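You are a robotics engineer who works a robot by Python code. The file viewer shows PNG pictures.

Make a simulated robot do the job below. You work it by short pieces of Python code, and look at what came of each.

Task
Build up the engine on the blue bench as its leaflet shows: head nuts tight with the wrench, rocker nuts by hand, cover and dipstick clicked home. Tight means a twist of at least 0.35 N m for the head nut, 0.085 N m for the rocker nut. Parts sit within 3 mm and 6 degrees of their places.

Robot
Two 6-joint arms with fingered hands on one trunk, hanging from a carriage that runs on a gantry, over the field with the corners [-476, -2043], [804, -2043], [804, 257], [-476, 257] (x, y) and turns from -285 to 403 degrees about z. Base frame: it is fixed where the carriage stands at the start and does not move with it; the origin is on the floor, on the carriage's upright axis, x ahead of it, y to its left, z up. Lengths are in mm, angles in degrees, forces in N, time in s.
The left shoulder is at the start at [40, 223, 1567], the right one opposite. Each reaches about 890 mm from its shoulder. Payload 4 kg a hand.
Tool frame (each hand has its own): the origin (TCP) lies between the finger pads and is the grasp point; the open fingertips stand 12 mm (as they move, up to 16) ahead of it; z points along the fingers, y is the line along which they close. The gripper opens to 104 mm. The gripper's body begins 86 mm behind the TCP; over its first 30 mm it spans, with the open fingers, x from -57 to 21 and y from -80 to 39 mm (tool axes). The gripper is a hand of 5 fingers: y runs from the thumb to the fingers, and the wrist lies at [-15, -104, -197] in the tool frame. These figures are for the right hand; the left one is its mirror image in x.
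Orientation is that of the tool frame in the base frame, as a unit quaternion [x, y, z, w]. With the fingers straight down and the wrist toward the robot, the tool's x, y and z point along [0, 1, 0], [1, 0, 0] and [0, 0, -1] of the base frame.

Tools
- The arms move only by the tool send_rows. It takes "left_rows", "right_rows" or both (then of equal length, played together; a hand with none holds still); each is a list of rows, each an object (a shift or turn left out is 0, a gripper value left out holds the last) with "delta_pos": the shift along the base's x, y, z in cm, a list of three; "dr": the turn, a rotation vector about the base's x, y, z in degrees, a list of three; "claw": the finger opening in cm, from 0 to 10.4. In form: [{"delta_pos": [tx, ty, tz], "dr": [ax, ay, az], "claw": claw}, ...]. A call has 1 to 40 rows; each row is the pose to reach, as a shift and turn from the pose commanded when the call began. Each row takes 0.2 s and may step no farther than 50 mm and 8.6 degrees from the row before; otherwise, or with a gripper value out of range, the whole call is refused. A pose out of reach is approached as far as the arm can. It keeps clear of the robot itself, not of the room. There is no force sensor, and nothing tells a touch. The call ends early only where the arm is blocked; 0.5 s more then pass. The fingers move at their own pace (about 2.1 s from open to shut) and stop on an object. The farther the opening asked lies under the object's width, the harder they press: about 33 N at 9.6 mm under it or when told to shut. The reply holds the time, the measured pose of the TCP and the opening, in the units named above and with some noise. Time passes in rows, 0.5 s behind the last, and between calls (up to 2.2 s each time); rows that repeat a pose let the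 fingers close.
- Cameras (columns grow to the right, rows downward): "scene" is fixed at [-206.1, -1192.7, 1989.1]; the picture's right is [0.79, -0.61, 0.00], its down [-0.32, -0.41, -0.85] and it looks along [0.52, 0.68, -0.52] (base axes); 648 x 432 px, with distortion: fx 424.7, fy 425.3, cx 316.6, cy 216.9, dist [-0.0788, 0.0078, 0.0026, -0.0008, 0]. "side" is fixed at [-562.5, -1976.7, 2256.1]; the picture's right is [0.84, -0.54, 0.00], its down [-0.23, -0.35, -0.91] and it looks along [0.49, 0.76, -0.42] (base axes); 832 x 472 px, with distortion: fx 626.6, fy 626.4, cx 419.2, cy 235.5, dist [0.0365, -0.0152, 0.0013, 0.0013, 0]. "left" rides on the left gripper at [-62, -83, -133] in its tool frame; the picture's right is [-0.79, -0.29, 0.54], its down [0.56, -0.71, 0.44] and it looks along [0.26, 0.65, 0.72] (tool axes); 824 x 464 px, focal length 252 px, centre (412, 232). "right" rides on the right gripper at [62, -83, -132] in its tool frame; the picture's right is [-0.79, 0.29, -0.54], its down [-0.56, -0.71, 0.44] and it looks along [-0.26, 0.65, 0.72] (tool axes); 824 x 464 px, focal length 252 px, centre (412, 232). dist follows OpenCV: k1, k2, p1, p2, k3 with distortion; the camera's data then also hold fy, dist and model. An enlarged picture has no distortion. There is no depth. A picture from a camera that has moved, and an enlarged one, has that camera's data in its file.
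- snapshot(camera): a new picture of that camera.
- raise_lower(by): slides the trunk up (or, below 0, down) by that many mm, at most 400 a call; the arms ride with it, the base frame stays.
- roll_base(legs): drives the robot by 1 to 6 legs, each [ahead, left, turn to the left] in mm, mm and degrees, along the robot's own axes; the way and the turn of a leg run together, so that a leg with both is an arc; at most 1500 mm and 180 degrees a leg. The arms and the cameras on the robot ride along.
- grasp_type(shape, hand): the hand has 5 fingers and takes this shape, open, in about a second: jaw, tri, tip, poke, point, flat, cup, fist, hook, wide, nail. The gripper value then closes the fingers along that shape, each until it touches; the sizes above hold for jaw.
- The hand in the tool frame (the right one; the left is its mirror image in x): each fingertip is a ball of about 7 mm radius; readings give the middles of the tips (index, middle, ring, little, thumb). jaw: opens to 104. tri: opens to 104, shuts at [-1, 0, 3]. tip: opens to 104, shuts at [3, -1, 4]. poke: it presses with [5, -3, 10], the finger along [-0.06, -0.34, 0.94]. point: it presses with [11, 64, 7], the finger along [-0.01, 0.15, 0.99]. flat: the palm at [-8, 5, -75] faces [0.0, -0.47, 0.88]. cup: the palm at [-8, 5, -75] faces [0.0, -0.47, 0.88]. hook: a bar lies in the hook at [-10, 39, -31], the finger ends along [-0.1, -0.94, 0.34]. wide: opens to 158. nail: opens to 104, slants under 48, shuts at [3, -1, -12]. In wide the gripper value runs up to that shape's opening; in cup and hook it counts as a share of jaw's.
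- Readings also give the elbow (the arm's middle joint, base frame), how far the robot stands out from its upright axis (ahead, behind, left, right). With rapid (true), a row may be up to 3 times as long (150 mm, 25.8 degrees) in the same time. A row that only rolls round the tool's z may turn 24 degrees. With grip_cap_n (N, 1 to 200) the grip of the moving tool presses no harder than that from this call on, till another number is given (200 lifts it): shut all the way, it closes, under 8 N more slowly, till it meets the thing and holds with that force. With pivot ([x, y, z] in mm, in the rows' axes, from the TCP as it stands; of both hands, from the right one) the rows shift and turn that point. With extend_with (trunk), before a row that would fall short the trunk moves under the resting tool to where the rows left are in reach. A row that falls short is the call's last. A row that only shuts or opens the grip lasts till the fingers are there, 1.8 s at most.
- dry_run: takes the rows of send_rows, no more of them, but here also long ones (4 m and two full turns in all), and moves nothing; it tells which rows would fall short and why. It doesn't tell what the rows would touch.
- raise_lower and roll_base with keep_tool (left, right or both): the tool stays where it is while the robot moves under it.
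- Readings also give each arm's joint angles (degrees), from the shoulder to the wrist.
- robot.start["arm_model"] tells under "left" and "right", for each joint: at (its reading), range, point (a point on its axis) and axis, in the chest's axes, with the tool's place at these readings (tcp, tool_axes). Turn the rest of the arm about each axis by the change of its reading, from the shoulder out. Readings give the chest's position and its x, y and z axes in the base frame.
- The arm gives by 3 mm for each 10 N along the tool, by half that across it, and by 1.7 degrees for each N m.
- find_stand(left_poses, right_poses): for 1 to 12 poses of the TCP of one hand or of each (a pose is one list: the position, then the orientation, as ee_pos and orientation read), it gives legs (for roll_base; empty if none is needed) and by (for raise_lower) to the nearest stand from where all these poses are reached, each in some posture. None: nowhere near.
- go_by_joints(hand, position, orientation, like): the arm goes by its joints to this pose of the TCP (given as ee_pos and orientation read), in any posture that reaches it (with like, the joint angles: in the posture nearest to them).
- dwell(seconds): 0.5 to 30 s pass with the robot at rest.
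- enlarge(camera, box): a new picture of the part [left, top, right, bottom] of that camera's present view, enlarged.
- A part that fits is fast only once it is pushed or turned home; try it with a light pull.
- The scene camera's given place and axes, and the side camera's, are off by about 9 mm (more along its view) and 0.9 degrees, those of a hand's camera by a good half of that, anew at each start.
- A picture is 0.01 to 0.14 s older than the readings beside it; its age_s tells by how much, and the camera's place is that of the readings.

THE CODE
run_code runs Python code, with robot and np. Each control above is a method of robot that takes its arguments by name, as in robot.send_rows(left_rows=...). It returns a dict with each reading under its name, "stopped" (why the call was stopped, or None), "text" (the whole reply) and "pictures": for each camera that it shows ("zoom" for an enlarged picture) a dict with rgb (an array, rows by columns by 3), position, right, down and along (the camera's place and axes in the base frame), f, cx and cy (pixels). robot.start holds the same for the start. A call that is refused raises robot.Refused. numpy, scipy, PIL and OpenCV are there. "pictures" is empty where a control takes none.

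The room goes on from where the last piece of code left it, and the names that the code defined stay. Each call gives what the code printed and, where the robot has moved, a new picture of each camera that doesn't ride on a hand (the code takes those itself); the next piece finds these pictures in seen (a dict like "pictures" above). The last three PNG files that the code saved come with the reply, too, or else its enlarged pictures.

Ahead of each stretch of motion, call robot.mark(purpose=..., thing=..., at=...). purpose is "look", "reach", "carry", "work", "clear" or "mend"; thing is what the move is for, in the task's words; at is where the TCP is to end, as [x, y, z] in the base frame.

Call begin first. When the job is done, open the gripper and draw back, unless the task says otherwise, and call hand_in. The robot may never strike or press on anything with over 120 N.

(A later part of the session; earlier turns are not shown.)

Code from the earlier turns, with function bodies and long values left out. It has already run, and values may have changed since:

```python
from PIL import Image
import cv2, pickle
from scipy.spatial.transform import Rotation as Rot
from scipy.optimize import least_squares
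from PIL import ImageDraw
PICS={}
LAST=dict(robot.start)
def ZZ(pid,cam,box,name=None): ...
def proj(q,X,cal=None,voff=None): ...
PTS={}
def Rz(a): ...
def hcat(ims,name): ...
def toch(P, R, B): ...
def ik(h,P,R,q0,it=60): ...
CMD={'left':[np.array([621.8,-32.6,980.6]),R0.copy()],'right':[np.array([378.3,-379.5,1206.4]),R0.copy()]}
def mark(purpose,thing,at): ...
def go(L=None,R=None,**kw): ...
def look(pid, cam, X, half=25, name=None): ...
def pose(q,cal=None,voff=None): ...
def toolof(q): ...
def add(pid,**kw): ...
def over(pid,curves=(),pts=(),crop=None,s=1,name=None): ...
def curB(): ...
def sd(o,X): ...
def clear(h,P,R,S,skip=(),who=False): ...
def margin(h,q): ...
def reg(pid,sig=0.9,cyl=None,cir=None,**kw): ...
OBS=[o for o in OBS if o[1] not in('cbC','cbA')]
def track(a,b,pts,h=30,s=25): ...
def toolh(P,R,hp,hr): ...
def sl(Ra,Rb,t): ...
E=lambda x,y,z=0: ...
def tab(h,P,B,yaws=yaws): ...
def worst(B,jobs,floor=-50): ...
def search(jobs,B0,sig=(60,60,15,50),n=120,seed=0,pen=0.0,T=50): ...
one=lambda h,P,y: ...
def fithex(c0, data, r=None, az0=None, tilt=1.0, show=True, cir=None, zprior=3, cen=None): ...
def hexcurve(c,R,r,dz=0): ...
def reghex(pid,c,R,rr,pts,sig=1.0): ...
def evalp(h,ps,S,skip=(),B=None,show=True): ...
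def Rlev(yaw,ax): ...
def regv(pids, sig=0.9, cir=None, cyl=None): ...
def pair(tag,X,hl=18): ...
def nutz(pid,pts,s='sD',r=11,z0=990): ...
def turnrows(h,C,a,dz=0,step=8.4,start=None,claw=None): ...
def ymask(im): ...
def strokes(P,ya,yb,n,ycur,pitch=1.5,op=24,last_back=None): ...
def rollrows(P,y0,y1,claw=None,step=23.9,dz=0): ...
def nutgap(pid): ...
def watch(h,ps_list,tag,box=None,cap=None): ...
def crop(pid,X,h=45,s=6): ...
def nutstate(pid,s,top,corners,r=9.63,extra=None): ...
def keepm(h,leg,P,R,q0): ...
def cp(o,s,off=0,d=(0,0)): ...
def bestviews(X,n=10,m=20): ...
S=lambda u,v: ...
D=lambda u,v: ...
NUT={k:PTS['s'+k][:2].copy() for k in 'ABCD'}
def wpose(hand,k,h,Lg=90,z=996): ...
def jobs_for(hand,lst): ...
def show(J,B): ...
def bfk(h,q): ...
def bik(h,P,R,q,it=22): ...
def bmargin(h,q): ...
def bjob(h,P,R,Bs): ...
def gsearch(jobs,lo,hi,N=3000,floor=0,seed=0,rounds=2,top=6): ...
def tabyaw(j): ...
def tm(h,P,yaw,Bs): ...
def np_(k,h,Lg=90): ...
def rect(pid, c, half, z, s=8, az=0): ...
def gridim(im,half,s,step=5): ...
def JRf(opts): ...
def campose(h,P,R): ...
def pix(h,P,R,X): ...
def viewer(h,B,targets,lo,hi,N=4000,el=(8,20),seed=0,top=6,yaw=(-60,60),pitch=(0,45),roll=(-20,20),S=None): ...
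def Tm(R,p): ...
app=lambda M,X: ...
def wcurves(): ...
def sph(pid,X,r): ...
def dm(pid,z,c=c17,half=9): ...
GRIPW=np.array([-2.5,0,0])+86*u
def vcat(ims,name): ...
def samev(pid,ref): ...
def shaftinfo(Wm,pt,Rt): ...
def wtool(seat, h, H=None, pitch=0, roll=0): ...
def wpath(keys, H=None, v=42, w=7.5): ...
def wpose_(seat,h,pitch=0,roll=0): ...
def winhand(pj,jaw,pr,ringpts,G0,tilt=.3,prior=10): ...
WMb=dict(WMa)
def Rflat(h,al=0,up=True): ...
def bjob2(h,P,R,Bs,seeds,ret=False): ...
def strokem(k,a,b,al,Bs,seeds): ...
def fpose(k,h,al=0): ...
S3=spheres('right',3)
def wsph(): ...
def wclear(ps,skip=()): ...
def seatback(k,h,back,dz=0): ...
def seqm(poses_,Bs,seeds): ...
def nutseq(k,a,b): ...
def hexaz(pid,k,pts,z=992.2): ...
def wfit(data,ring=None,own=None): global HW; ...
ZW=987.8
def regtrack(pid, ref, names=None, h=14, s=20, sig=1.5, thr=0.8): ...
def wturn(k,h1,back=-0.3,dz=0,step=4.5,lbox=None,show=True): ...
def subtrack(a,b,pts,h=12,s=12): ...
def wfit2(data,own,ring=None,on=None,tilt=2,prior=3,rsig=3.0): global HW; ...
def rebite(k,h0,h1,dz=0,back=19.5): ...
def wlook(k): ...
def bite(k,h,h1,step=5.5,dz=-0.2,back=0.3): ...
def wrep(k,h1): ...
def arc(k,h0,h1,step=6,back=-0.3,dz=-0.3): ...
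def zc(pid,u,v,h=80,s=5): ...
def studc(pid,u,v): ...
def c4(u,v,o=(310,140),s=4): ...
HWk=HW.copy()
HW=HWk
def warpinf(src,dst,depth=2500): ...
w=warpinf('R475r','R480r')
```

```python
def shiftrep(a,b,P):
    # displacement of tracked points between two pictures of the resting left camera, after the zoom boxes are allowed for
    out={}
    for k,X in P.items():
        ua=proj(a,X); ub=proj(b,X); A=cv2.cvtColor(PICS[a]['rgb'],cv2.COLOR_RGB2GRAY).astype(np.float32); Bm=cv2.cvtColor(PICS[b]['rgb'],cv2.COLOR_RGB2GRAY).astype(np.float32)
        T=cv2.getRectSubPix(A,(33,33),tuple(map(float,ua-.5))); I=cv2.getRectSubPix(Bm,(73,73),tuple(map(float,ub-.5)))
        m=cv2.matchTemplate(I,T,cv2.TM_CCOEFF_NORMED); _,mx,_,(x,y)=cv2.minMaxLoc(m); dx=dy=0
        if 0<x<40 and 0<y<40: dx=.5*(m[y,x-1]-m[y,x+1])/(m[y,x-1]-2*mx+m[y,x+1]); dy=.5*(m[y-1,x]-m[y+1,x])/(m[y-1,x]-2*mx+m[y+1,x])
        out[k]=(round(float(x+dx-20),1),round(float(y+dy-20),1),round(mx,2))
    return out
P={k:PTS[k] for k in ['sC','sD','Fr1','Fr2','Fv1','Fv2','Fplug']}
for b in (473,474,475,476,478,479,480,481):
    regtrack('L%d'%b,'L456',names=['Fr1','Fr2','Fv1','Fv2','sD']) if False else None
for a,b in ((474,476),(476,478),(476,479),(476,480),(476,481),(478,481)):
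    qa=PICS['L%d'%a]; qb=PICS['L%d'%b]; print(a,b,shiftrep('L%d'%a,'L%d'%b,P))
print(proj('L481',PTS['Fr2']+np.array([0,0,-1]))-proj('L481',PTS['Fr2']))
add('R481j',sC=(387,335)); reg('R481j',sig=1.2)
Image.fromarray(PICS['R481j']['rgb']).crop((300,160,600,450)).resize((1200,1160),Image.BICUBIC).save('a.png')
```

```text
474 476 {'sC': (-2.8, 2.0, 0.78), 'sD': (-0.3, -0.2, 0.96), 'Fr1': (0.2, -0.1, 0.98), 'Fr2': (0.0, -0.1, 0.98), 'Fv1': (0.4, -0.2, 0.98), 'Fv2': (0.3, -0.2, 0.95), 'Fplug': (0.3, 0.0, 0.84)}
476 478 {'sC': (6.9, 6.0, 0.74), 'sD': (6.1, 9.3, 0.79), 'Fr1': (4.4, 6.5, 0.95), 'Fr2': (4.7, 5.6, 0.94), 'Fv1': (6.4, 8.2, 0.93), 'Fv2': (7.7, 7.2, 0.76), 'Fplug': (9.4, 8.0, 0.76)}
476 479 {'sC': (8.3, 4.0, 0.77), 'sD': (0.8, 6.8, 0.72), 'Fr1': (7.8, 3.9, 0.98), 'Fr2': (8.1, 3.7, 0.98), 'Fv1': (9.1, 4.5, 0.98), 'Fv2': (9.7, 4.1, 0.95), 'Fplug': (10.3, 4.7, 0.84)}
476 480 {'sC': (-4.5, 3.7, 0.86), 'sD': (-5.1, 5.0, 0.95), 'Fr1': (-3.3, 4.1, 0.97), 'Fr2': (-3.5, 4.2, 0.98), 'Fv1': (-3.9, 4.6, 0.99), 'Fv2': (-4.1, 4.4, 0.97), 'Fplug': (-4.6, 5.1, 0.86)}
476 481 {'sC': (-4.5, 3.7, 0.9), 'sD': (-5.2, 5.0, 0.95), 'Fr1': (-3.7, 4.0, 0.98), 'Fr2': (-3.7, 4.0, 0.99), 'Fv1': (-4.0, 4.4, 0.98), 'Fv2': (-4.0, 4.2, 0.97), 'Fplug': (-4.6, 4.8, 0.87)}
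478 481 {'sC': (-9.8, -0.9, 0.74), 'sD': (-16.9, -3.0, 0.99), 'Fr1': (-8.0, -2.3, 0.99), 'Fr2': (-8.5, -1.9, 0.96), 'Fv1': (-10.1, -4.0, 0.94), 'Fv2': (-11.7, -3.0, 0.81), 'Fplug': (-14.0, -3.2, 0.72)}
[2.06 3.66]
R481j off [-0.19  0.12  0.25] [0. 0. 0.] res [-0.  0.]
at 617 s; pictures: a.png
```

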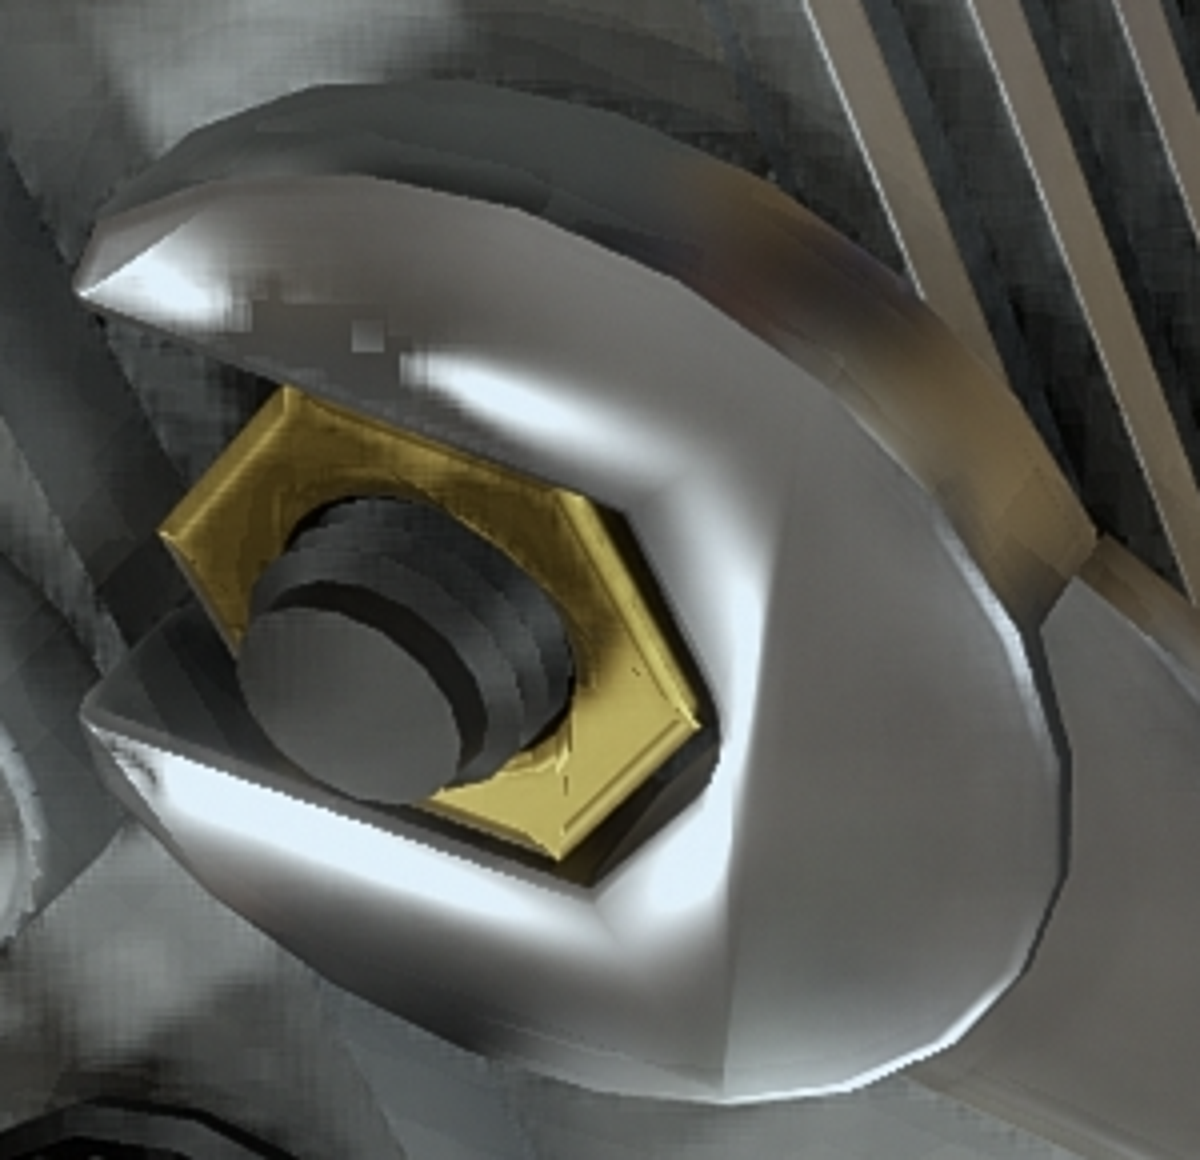

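```python
o=(300,160)
hexaz('R481j','C',[c4(160,535,o),c4(700,727,o),c4(557,860,o),c4(285,388,o)])
CK=[x.copy() for x in CMD['right']]
Wm=wfit2({'R481j':dict(tipR=c4(82,292,o),tipL=c4(90,724,o),inL=c4(593,888,o))},'R481j',('R481r',(551,177)),on='C',tilt=6)
print('sync diff',CMD['right'][0]-CK[0]); CMD['right']=CK
print(np.degrees(Rot.from_matrix((np.linalg.inv(HWk)@HW)[:3,:3]).as_rotvec()))
# nut D from the last own pictures
add('R481t',sD=(170,404)); print(proj('R481t',PTS['sD']))
Image.fromarray(PICS['R481t']['rgb']).crop((100,270,300,440)).resize((1200,1020),Image.BICUBIC).save('a.png')
for h in range(-60,-200,-10):
    p,R=fpose('D',h); q,e=ik('right',*toch(p,R,curB()),np.array(LAST['right_joint angles']))
    print(h,'m %.0f'%(margin('right',q) if e<.3 else -99),clear('right',p,R,S3,(),who=True),q.round(0))
```

```text
C az 3.8 top 991.78 dxy [-0.22  0.02] rms 0.9
seat [ 572.6 -447.2  988.2] h -134.3 roll 2.0 pitch 2.0 grip in tool [-9.4  1.4  1.5] res [ 1.5  1.5 -0.5 -4.  -0.7  0.2  0.2 -0.   0.1]
sync diff [ 4.97 -5.89 -1.34]
[ 1.79 -3.    5.48]
[167.43 405.19]
-60 m 5 (np.float64(-9.7), 'engine') [   5.   15.    0.   64.   33. -106.   25.]
-70 m 8 (np.float64(9.4), 'engine') [  -1.   18.    0.   70.   42. -103.   36.]
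-80 m 12 (np.float64(27.3), 'engine') [ -7.  20.   0.  77.  50. -99.  45.]
-90 m 19 (np.float64(43.5), 'engine') [-13.  23.   0.  82.  57. -92.  54.]
-100 m 26 (np.float64(45.9), 'engine') [-19.  24.   0.  87.  62. -85.  63.]
-110 m 32 (np.float64(43.4), 'engine') [-25.  24.   0.  92.  65. -76.  70.]
-120 m 32 (np.float64(41.4), 'engine') [-30.  23.   0.  96.  66. -68.  78.]
-130 m 28 (np.float64(40.3), 'engine') [-34.  21.   0.  99.  64. -60.  85.]
-140 m 25 (np.float64(40.3), 'engine') [-37.  17.   0. 102.  61. -53.  92.]
-150 m 22 (np.float64(41.2), 'engine') [-40.  12.   0. 104.  56. -47.  99.]
-160 m 19 (np.float64(42.5), 'engine') [-42.   6.   0. 105.  49. -41. 106.]
-170 m 12 (np.float64(44.2), 'engine') [-42.  -1.   0. 105.  41. -36. 114.]
-180 m 5 (np.float64(46.8), 'engine') [-42.  -8.   0. 104.  32. -30. 123.]
-190 m -1 (np.float64(45.9), 'engine') [-42. -14.   0. 101.  20. -24. 134.]
at 617 s; pictures: a.png
```

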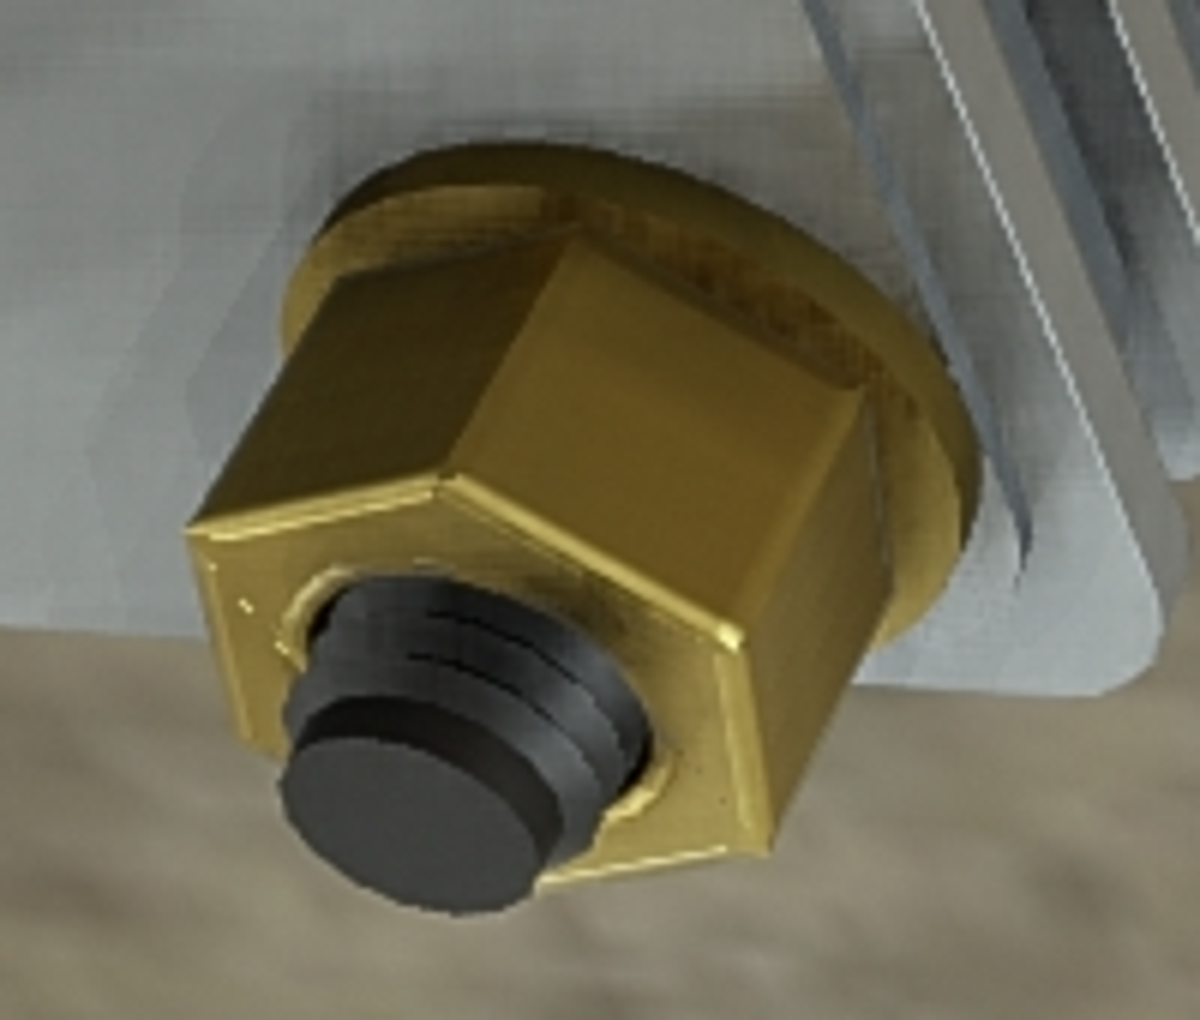

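```python
o=(100,270); c6=lambda u,v:c4(u,v,o,6)
OBS[:]=[x for x in OBS if not(x[0]=='R481t' and x[1]=='sD')]
add('R481t',sD=c6(413,825)); reg('R481t',sig=1.2)
azD=hexaz('R481t','D',[c6(190,528),c6(445,477),c6(742,645),c6(770,851),c6(243,740)])
hD=(azD-15)%60-120; print(hD)
def seatpose(k,h,back,dz=0): return wpose_(seatback(k,h,back,dz),h)
def wclear(Wm):
    # least distance of the wrench's jaw outline from the other upright things on the head
    c=wcurves(); X=app(Wm,np.concatenate([c[0],c[2]]+c[5:])); out=[]
    for n,(P_,r,zt) in dict(plug=(PTS['Fplug'][:2],10,1026),v1=(PTS['Fv1'][:2],11,1014),v2=(PTS['Fv2'][:2],11,1014),r1=(PTS['Fr1'][:2],9.5,1044),r2=(PTS['Fr2'][:2],9.5,1044),**{k:(NUT[k],10,997) for k in 'ABCD'}).items():
        d=np.hypot(np.maximum(np.linalg.norm(X[:,:2]-P_,axis=1)-r,0),np.maximum(X[:,2]-zt,0)); out.append((round(d.min(),1),n))
    return sorted(out)[:2]
keys=[seatpose('C',-131.8,20,-.5),seatpose('C',-128,33,0),wpose_([545,-483,ZW+1],-112),wpose_([520,-482,ZW+1],-97),seatpose('D',hD,27,0),seatpose('D',hD,19.5,0)]
un=[(*wtool(seatback('C',h,0,-.8),h),None) for h in (-132.5,-131.5)]+[(*wtool(seatback('C',-131.5,9,-.6),-131.5),None)]
CK=[x.copy() for x in CMD['right']]; CMD['right']=[un[-1][0],un[-1][1]]; ps=un+wpath(keys,v=16,w=7); CMD['right']=CK
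evalp('right',ps,S3)
for p,R,_ in ps: print(wclear(Tm(R,p)@HW))
```

```text
R481t off [0.17 0.32 0.08] [ 0. -0. -0.] res [-0. -0.]
D az 46.9 top 991.38 dxy [-0.06 -0.02] rms 0.5
-88.07762954378856
[ 521. -506.  989.] -45 m 29 step 4 (np.float64(29.2), 'engine') [-29.  29.   0.  92.  74. -59.  84.]
[ 522. -507.  989.] -44 m 29 step 1 (np.float64(30.0), 'engine') [-29.  29.   0.  92.  74. -60.  83.]
[ 518. -515.  989.] -44 m 28 step 1 (np.float64(38.0), 'engine') [-30.  29.   0.  92.  75. -59.  82.]
[ 513. -529.  990.] -43 m 28 step 2 (np.float64(52.0), 'engine') [-32.  30.   0.  93.  76. -58.  81.]
[ 513. -543.  990.] -39 m 27 step 4 (np.float64(65.6), 'engine') [-31.  32.   0.  92.  77. -61.  77.]
[ 516. -552.  991.] -32 m 26 step 5 (np.float64(67.0), 'cover') [-29.  32.   0.  90.  77. -67.  71.]
[ 518. -557.  991.] -25 m 27 step 6 (np.float64(65.1), 'cover') [-26.  32.   0.  88.  75. -72.  67.]
[ 515. -560.  991.] -18 m 27 step 6 (np.float64(64.4), 'cover') [-23.  31.   0.  86.  72. -78.  63.]
[ 513. -561.  991.] -11 m 27 step 5 (np.float64(64.3), 'cover') [-21.  29.   0.  85.  67. -84.  58.]
[ 514. -556.  990.] -4 m 22 step 6 (np.float64(62.6), 'cover') [-17.  27.   0.  83.  62. -89.  54.]
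[ 512. -543.  990.] -1 m 18 step 4 (np.float64(59.2), 'engine') [-14.  24.   0.  81.  58. -93.  52.]
min margin 18.4 max step 6 min clear 29.2
[(np.float64(5.6), 'r2'), (np.float64(7.2), 'C')]
[(np.float64(5.6), 'r2'), (np.float64(7.2), 'C')]
[(np.float64(2.1), 'C'), (np.float64(13.9), 'r2')]
[(np.float64(5.8), 'C'), (np.float64(28.4), 'r2')]
[(np.float64(13.8), 'C'), (np.float64(36.9), 'D')]
[(np.float64(16.5), 'C'), (np.float64(34.6), 'D')]
[(np.float64(19.4), 'C'), (np.float64(30.2), 'D')]
[(np.float64(22.5), 'D'), (np.float64(25.8), 'C')]
[(np.float64(16.5), 'D'), (np.float64(34.2), 'C')]
[(np.float64(11.6), 'D'), (np.float64(38.5), 'C')]
[(np.float64(3.3), 'D'), (np.float64(31.3), 'v2')]
at 617 s; pictures: none, as the robot has not moved
```

```python
mark('reach','head nut D with the wrench',ps[-1][0]); go(None,ps); i=wlook('D')
```

```text
right t 619.1 pos [ 511.8 -549.   987.6] yaw -3.5 err [ 0.07 -5.54 -2.39] [-0.66 -0.07  0.15] gap 0.6 q [-14, 24, 0, 81, 58, -93, 52]
pics 482
at 619 s; pictures: scene, side, a.png
```

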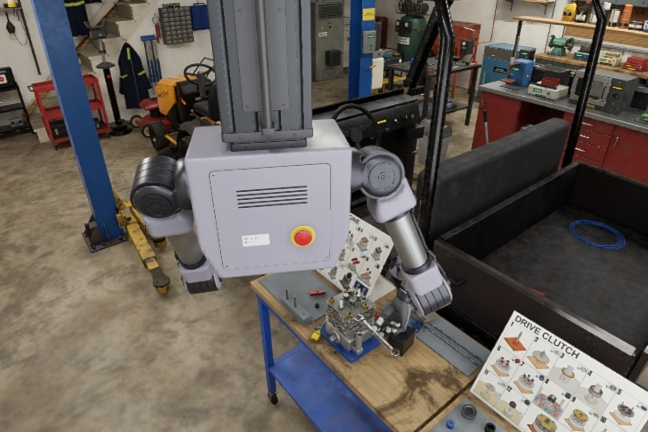

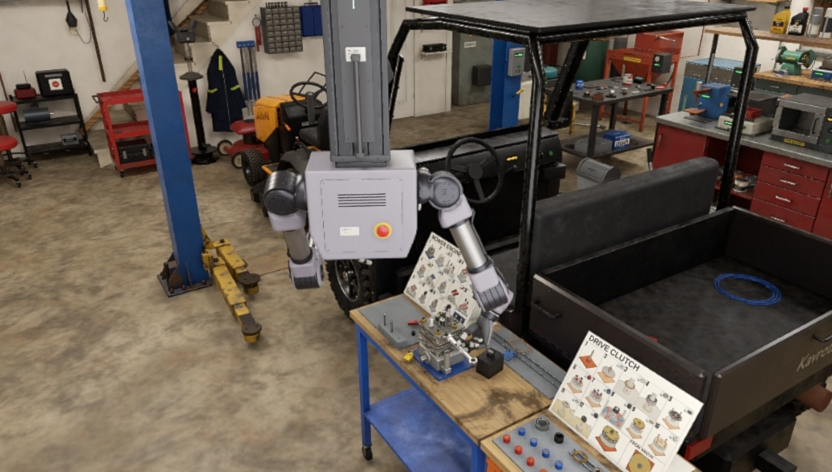

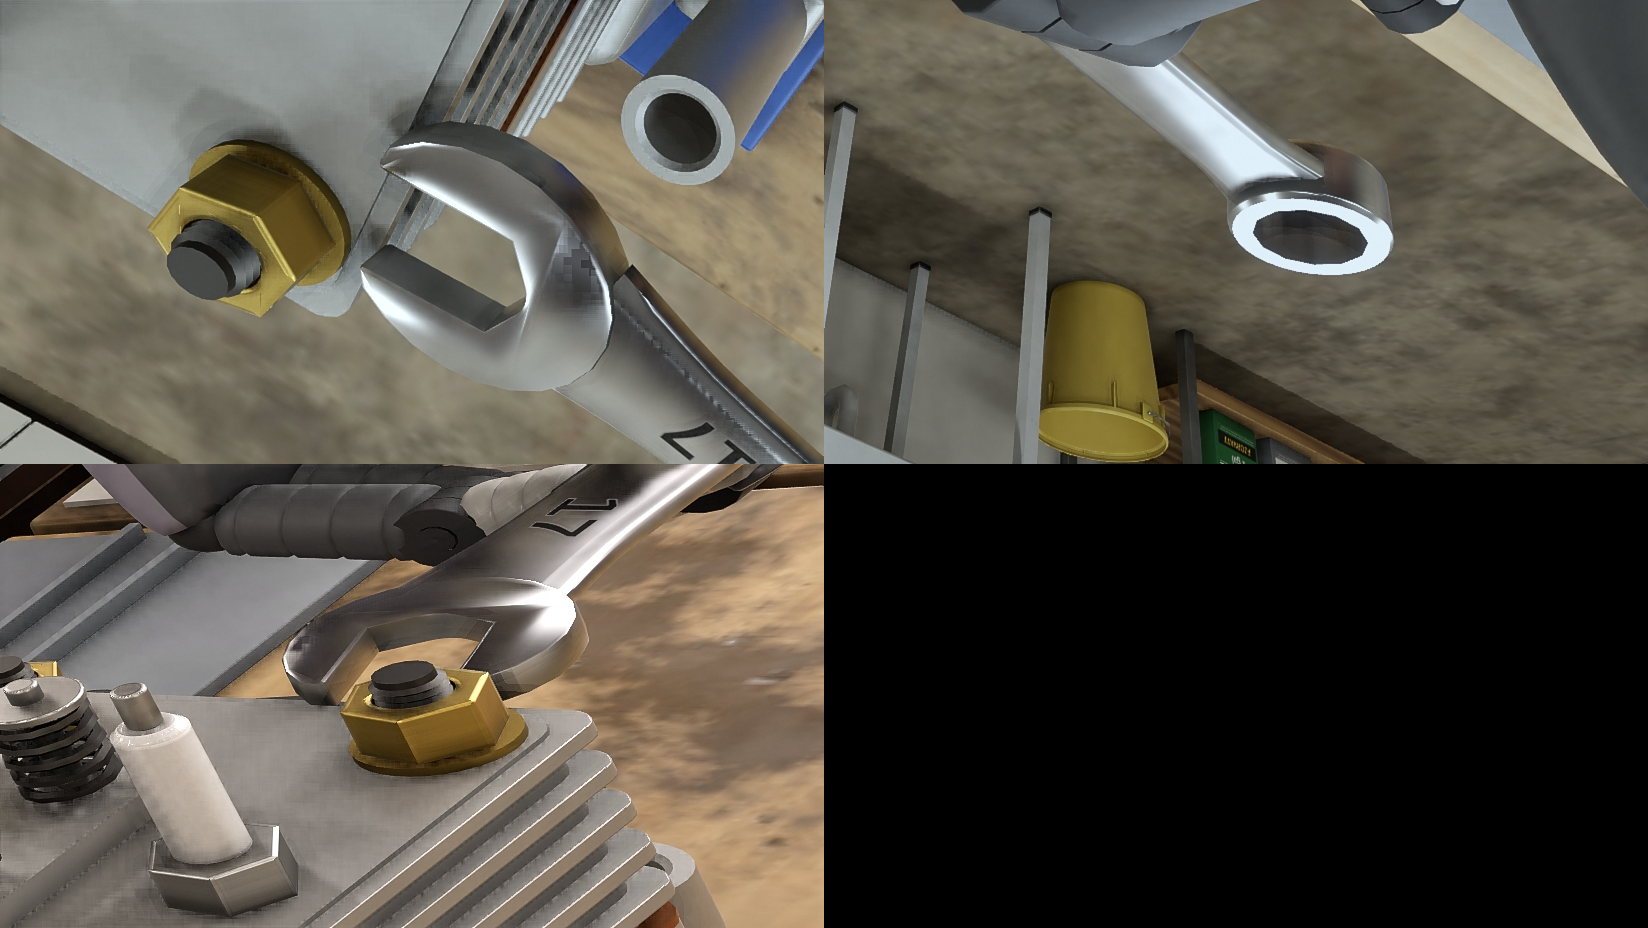

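```python
print(LAST['text'])
look('R483c','right',(*NUT['C'],990),half=16); look('L483c','left',(*NUT['C'],990),half=16); hcat([PICS['R483c']['rgb'],PICS['L483c']['rgb']],'a.png')
```

```text
t: 619.1
left_ee_pos: [417.1, -130.0, 1169.4]
left_orientation: [0.757, 0.551, 0.186, 0.297]
left_finger_gap: 22.3
left_shape: tri
left_fingertips: [[-7.3, 18.2, 4.1], [10.3, 19.0, 4.1], [25.8, -7.6, -56.5], [42.1, -8.6, -61.7], [0.3, -19.8, 3.3]]
left_joint angles: [15.7, -4.9, 0.0, 82.6, 71.7, -81.2, -77.0]
left_elbow: [76.1, -324.1, 1296.4]
right_ee_pos: [511.8, -549.0, 987.6]
right_orientation: [0.558, 0.548, -0.442, -0.439]
right_finger_gap: 0.6
right_shape: tri
right_fingertips: [[6.4, 5.0, 3.4], [-10.3, 4.5, 3.0], [-27.0, -3.7, -66.4], [-43.5, -6.8, -69.5], [-1.0, -3.7, 0.4]]
right_joint angles: [-13.7, 24.3, 0.0, 81.1, 57.9, -92.7, 51.6]
right_elbow: [479.5, -744.0, 1308.2]
right joints allow a turn about the tool's z of: [40.0, -80.0]
trunk travel left (down, up): [-791.0, 9.0]
robot x, y, heading: [165.2, -559.0, 60.3]
stands out: [557.0, 94.0, 283.0, 498.0]
chest position: [164.8, -562.6, 1617.1]
chest axes: [[0.4935, 0.8698, -0.0017], [-0.8698, 0.4935, -0.0007], [0.0003, 0.0018, 1.0]]
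at 619 s; pictures: a.png
```

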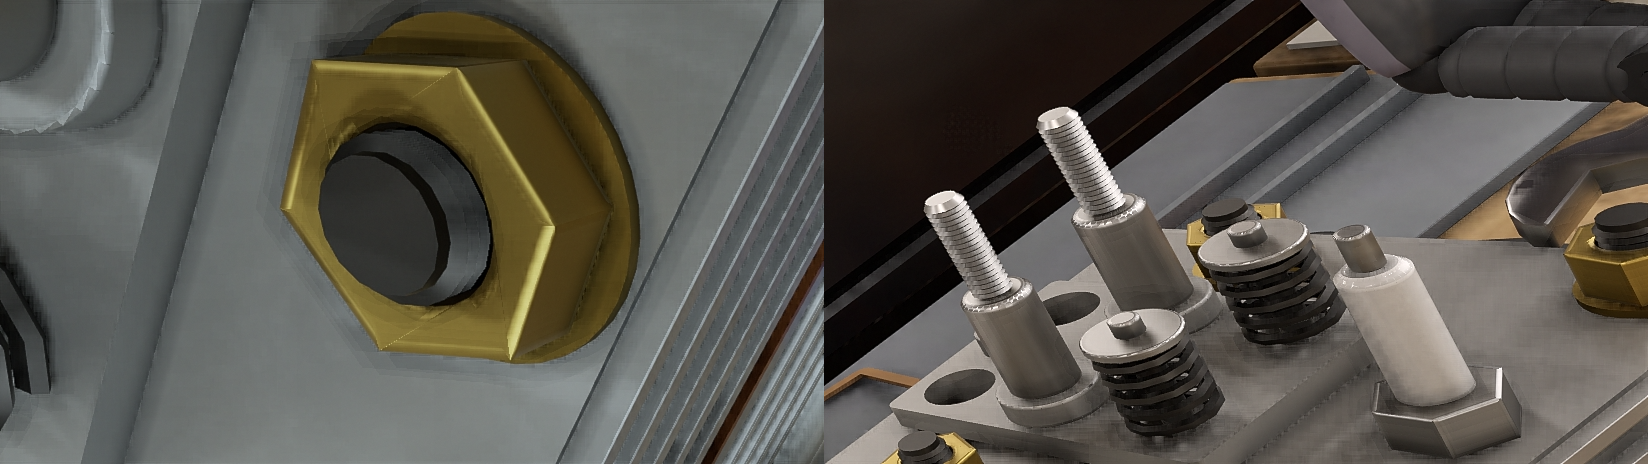

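```python
add('R483c',sC=(378,226)); reg('R483c',sig=1.2)
hexaz('R483c','C',[(313,60),(459,67),(554,227),(512,360),(379,350),(283,209)])
for i in range(466,483):
    for s in ('j',):
        k='R%d%s'%(i,s)
        if k in PICS: print(k,np.array(PICS[k]['tp']).round(1), 'L', np.array(PICS['L%d'%i]['tp']).round(1) if 'L%d'%i in PICS else '')
```

```text
R483c off [-1.37  0.24  0.56] [0.   0.01 0.  ] res [-0.  0.]
C az 4.2 top 992.14 dxy [ 0.29 -0.37] rms 1.6
R466j [ 514.8 -501.2  989.4] L [ 415.7 -127.8 1170.4]
R471j [ 507.3 -491.9  991.4] L [ 415.9 -128.3 1169.9]
R472j [ 587.8 -543.3  990.3] L [ 415.8 -127.4 1169.8]
R473j [ 555.2 -523.7  990.5] L [ 415.7 -127.4 1169.7]
R474j [ 537.2 -518.1  990.1] L [ 415.5 -127.6 1169.6]
R475j [ 519.8 -505.   988.9] L [ 415.3 -127.5 1169.5]
R476j [ 506.8 -492.7  990.3] L [ 415.5 -127.6 1169.6]
R477j [ 583.  -545.2  990.4] L [ 416.  -127.2 1169.9]
R478j [ 550.  -521.5  989.1] L [ 417.2 -128.8 1169.6]
R479j [ 539.  -519.5  989.8] L [ 417.3 -129.2 1169.5]
R480j [ 526.7 -510.2  988.2] L [ 417.6 -130.1 1169.5]
R481j [ 520.4 -506.3  988.1] L [ 418.  -130.  1169.6]
R482j [ 511.8 -549.   987.6] L [ 417.1 -130.  1169.4]
at 619 s; pictures: none, as the robot has not moved
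```

```python
add('R482j',sD=(195,270)); reg('R482j',sig=1.2); add('L482',sD=(404,207)); regtrack('L482','L456',names=['Fplug','Fv2','sC'])
azD=hexaz('R482j','D',[(149,226),(181,186),(259,219),(297,280),(259,316)])
print(WMb)
Wm=wfit2({'R482j':dict(tipR=(382,165),tipL=(361,269),inL=(484,332))},'R482j',('R482r',(487,235)),tilt=6)
print(seatback('D',-88,19.5))
cv_=[app(Wm,c) for c in wcurves()]
vcat([np.array(over('L482',cv_,crop=(230,60,630,300),s=3)),np.array(over('R482j',cv_,crop=(330,100,730,420),s=3))],'a.png')
```

```text
R482j off [-0.51  0.17  0.71] [0.   0.01 0.  ] res [-0.1  0.1]
['Fv2']
L482 off [ 0.41 -0.27 -1.18] [ 0.02 -0.   -0.  ] res [-0.5  1.3  0.7 -1.4]
D az 45.5 top 991.42 dxy [-0.03 -0.55] rms 2.0
{'tipL': array([12.8 ,  8.85,  4.  ]), 'tipR': array([12.8 , -8.85,  4.  ]), 'inL': array([-5.5 ,  8.85,  4.  ]), 'inR': array([-5.5 , -8.85,  4.  ]), 'ring': array([-179.1,   47.3,    6.2]), 'tipLb': array([12.8 ,  8.85, -3.  ]), 'tipRb': array([12.8 , -8.85, -3.  ]), 'inLb': array([-5.5 ,  8.85, -3.  ]), 'inRb': array([-5.5 , -8.85, -3.  ]), 'ringb': array([-179.1,   47.3,   -5.2])}
seat [ 518.3 -472.6  983.2] h -96.0 roll -1.0 pitch -3.2 grip in tool [-10.6  -0.1   2.8] res [ 0.6  0.8 -0.3 -1.3 -0.6  0.   0.6 -0.4]
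[ 506.84 -464.45  987.8 ]
at 619 s; pictures: a.png
```

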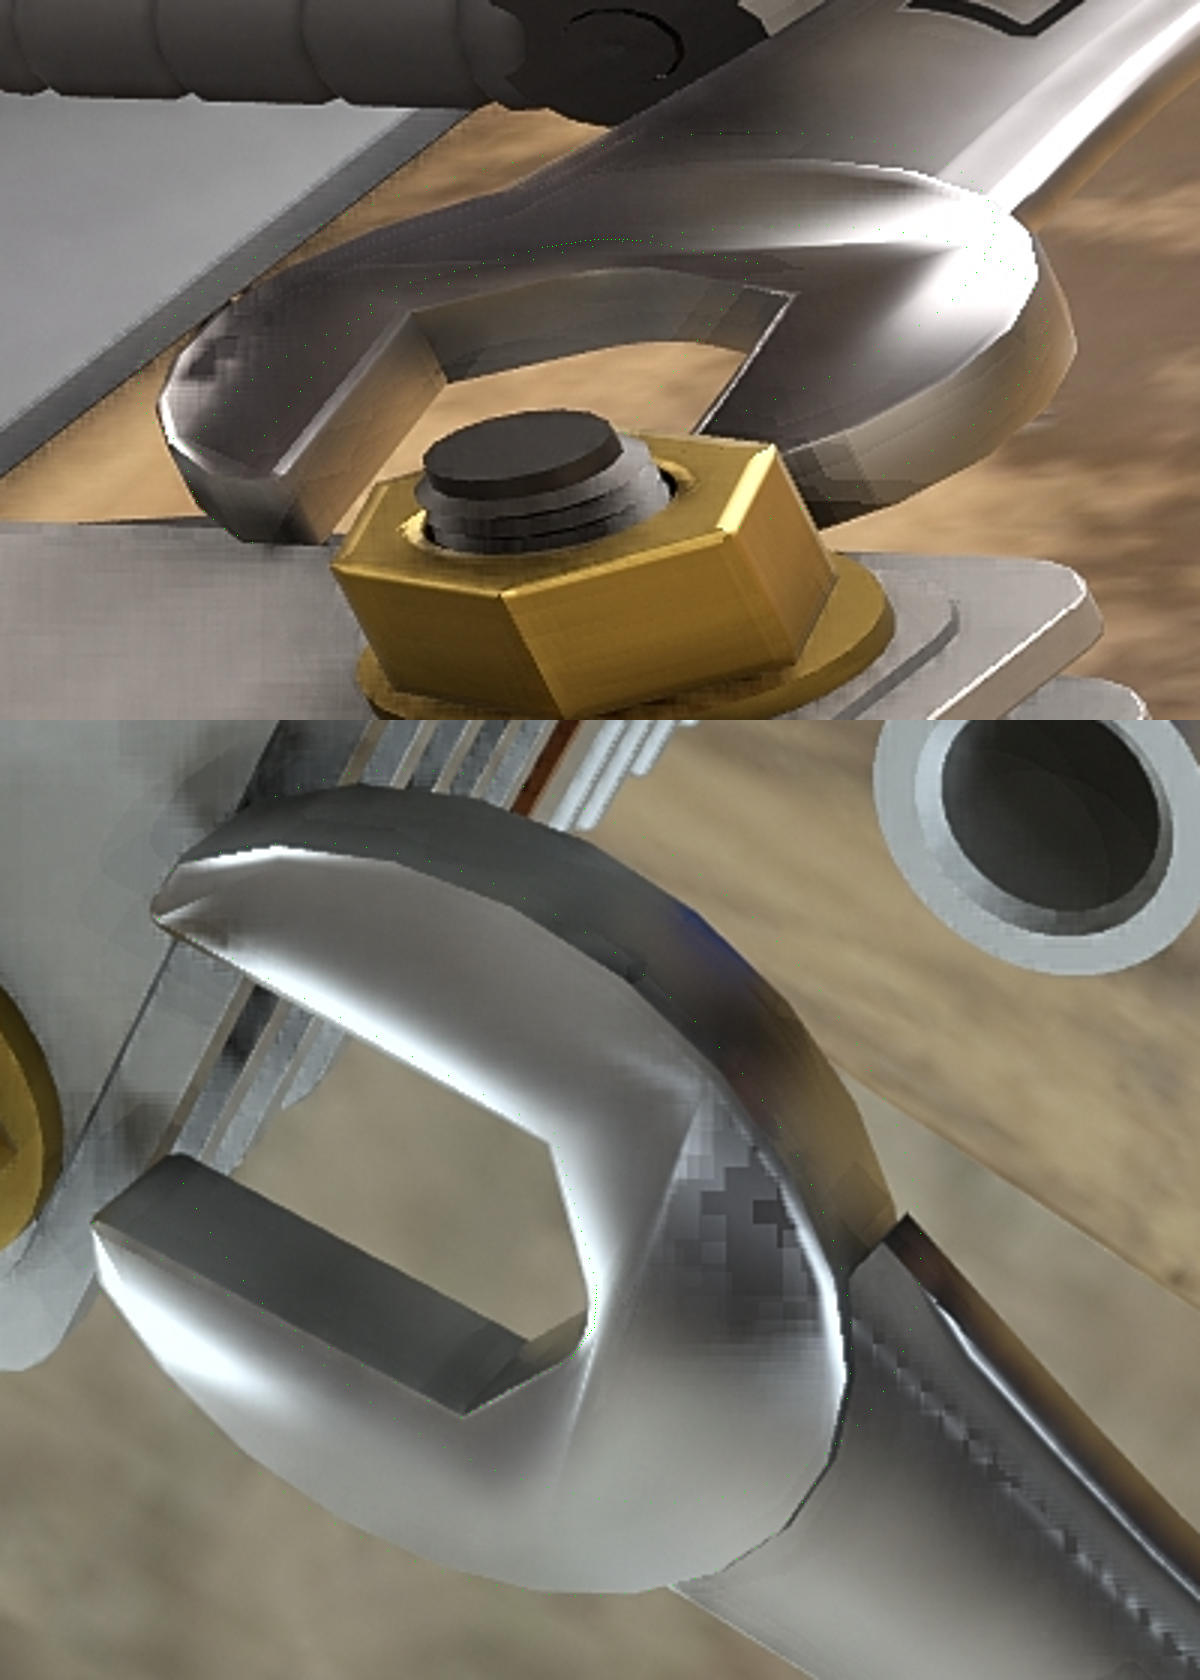

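```python
Wm=wfit2({'R482j':dict(tipR=(381.5,165.5),tipL=(360.5,267),inL=(484,331.5),inR=(512.2,239.8)),'L482':dict(inR=(367.2,163.8),inL=(494.5,157.2),tipR=(321.2,218.5))},'R482j',('R482r',(487,235)),tilt=6)
print(np.degrees(Rot.from_matrix((np.linalg.inv(HWk)@HW)[:3,:3]).as_rotvec()), app(HW,GRIPW)-app(HWk,GRIPW))
def chestT(r=None):
    r=r or LAST; A=np.array(r['chest axes']).T; return Tm(Rot.from_matrix(A).as_matrix(),np.array(r['chest position']))
print(chestT())
```

```text
seat [ 516.8 -472.2  981.7] h -95.6 roll -1.4 pitch -3.7 grip in tool [-10.2   0.4   3.8] res [ 0.6  0.9  1.  -0.2 -1.7 -0.8 -0.7 -2.5 -0.  -0.3 -0.5 -1.9  3.3 -0.5 -0.1 -0.1]
[ 1.64  0.49 -1.98] [-1.71 -0.31  0.92]
[[   0.49   -0.87    0.    164.8 ]
 [   0.87    0.49    0.   -562.6 ]
 [  -0.     -0.      1.   1617.1 ]
 [   0.      0.      0.      1.  ]]
at 619 s; pictures: none, as the robot has not moved
```

```python
hD=-88.5
ps=wpath([seatpose('D',hD,24,0),seatpose('D',hD,19.5,0)],v=8,w=5); print(len(ps),[wclear(Tm(R,p)@HW)[0] for p,R,_ in ps])
go(None,ps); i=wlook('D')
```

```text
3 [(np.float64(5.4), 'D'), (np.float64(5.8), 'D'), (np.float64(3.3), 'D')]
right t 620.1 pos [ 510.8 -543.7  990.5] yaw 20.7 err [-1.32 -1.32  0.48] [-0.27  0.21  0.17] gap 0.0 q [-10, 23, 0, 78, 56, -96, 43]
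pics 483
at 620 s; pictures: scene, side, a.png
```

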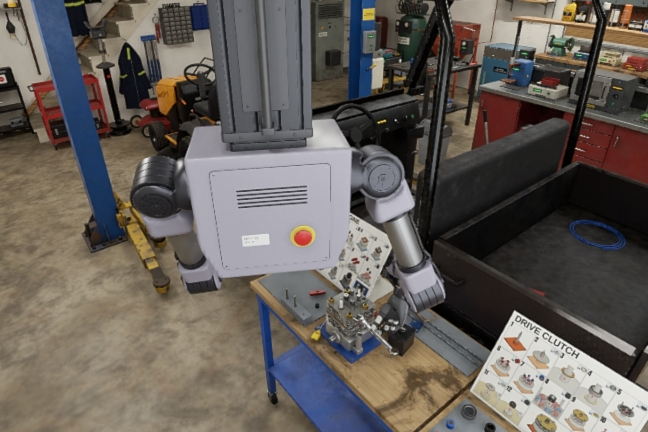

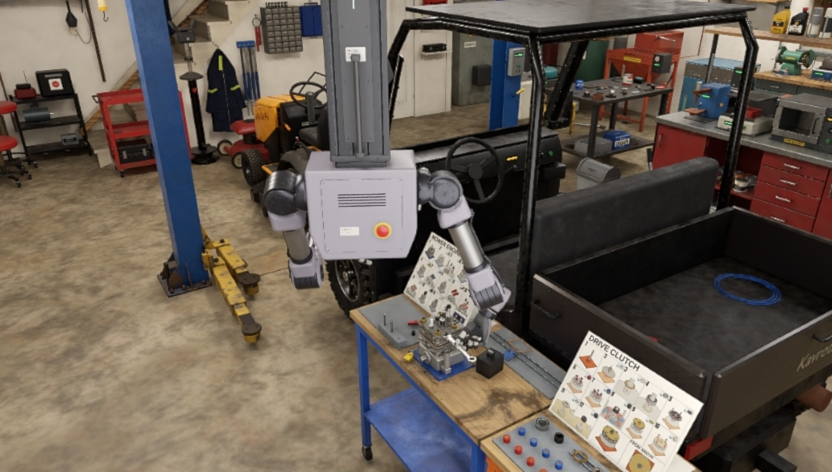

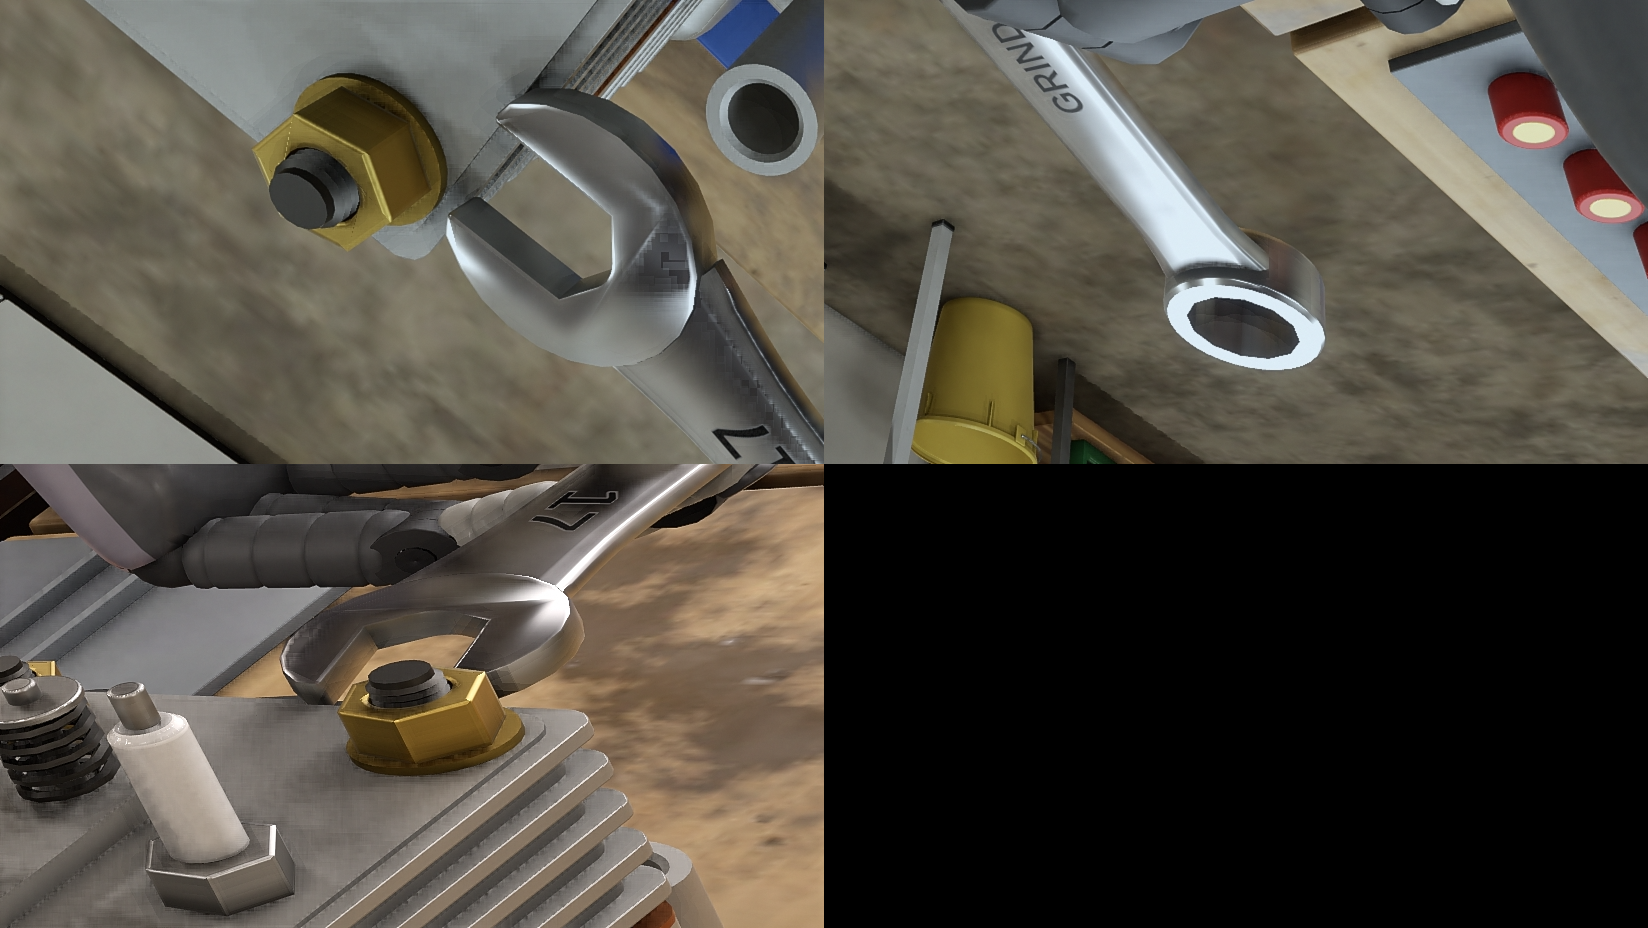

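```python
ZZ('R483t','right',[320,205,470,315]); look('L483z','left',(520,-458,983),half=10); look('L483g','left',CMD['right'][0],half=25); ZZ('R483z','right',[290,150,370,210])
vcat([np.hstack([PICS['R483t']['rgb'],PICS['R483z']['rgb']]),np.hstack([PICS['L483z']['rgb'],PICS['L483g']['rgb']])],'a.png'); print(LAST['right_fingertips'])
```

```text
[[6.4, 5.0, 3.4], [-10.9, 3.1, 2.5], [-27.0, -3.7, -66.4], [-43.5, -6.8, -69.5], [-2.1, -5.4, 1.4]]
at 620 s; pictures: a.png
```

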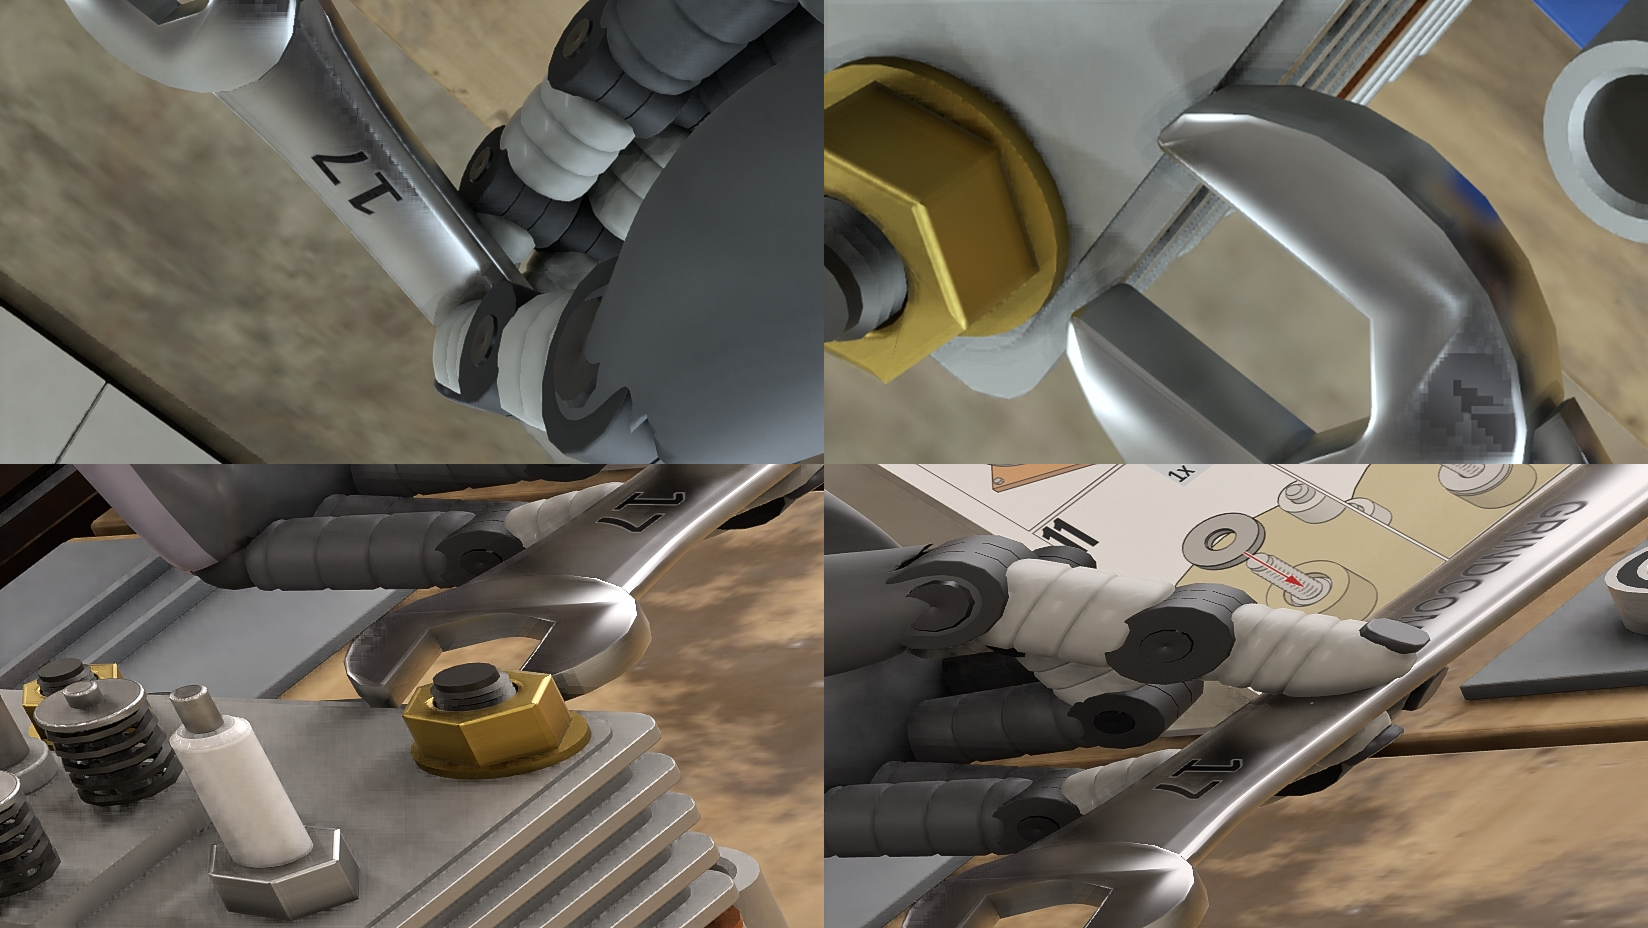

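```python
add('R483j',sD=(299,198)); reg('R483j',sig=1.2); add('L483',sD=(401,206)); regtrack('L483','L456',names=['Fplug','Fv2','sC'])
def wfit3(data,own,ring=None,on=None,rsig=2.0,setit=True,gp=3.0):
    global HW,GRIPW
    pt,Rt=toolof(own); G0=Tm(Rt,pt)@HW
    def T(x): return Tm(cv2.Rodrigues(x[3:])[0]@G0[:3,:3],G0[:3,3]+x[:3])
    def res(x):
        M=T(x); g=Rt.T@(app(M,GRIPW)-app(G0,GRIPW)); out=[x[:3]/15,x[3:]/np.radians(12),g/np.array([8,.7,gp])]
        for pid,d in data.items():
            for k,uv in d.items(): out.append((proj(pid,app(M,WMb[k]))-np.array(uv)-.5)/1.2)
        if ring: out.append((proj(ring[0],app(M,WMb['ring']))-np.array(ring[1])-.5)/rsig)
        if on: out.append([app(np.linalg.inv(M),[*NUT[on],ZW])[1]/.2])
        return np.concatenate(out)
    s=least_squares(res,np.zeros(6),x_scale=[1,1,1,.01,.01,.01],loss='soft_l1'); Wm=T(s.x); Ws=Wm[:3,:3]@Rz(-15)
    H=np.linalg.inv(Tm(Rt,pt))@Wm
    if setit: HW=H; CMD['right']=[pt.copy(),Rt.copy()]
    tips=np.array(LAST['right_fingertips'])[[0,1,4]]; S=H[:3,:3]@Rz(-15); g=app(H,GRIPW)
    print('seat',Wm[:3,3].round(1),'h %.1f roll %.1f pitch %.1f'%(np.degrees(np.arctan2(-Ws[1,0],-Ws[0,0])),np.degrees(np.arcsin(Ws[2,1])),np.degrees(np.arcsin(Ws[2,0]))),'grip in tool',app(H,GRIPW+[0,0,.5]).round(1),'res',s.fun[9:].round(1))
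    print('tips in shaft frame',[(S.T@(t-g)).round(1).tolist() for t in tips],'turn in hand',np.degrees(Rot.from_matrix((np.linalg.inv(HWk)@H)[:3,:3]).as_rotvec()).round(1)); return Wm
Wm=wfit3({'R483j':dict(tipR=(498,119),tipL=(448,216),inL=(559,297),inR=(611,217)),'L483':dict(inR=(364,164),inL=(489,154),tipR=(318,218))},'R483j',('R483r',(423,328)))
print([app(Wm,WMb[k]).round(1) for k in ('tipRb','tipLb','tipR')],GRIPW)
cv_=[app(Wm,c) for c in wcurves()]
def over2(pid,cs,crop=None,s=1):
    q=PICS[pid]; I=Image.fromarray(q['rgb']); o=np.zeros(2)
    if crop is not None: I=I.crop(crop); o=np.array(crop[:2])
    I=I.resize((int(I.width*s),int(I.height*s)),Image.BICUBIC); d=ImageDraw.Draw(I)
    for c in cs:
        for u in (proj(q,c)-o)*s: d.ellipse([u[0]-1,u[1]-1,u[0]+1,u[1]+1],fill=(0,255,0))
    return np.array(I)
vcat([np.hstack([over2('R483t',cv_),over2('R483r',cv_)]),np.hstack([over2('L483',cv_),over2('R483j',cv_)])],'a.png')
```

```text
R483j off [-0.06  0.64  0.23] [ 0.01  0.   -0.  ] res [-0.1 -0. ]
['Fv2']
L483 off [ 0.1   0.07 -0.94] [ 0.03 -0.   -0.01] res [-0.2  1.3  0.3 -1.4]
seat [ 516.4 -471.4  982.3] h -97.0 roll -0.3 pitch -5.2 grip in tool [-14.9  -3.4   5.6] res [-0.9  0.3  1.3 -2.1 -1.2  0.4  0.8 -4.9  0.2 -1.5 -0.3 -0.8  1.8  0.1 -0.  -0.4]
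tips in shaft frame [[22.5, 1.3, -4.1], [5.7, -3.2, -4.5], [12.8, -0.7, 5.2]] turn in hand [  2.9   5.6 -10.6]
[array([ 523.3, -457.9,  978.1]), array([ 505.8, -460.3,  978.4]), array([ 523.4, -457.2,  985. ])] [-85.57  22.26   0.  ]
at 620 s; pictures: a.png
```

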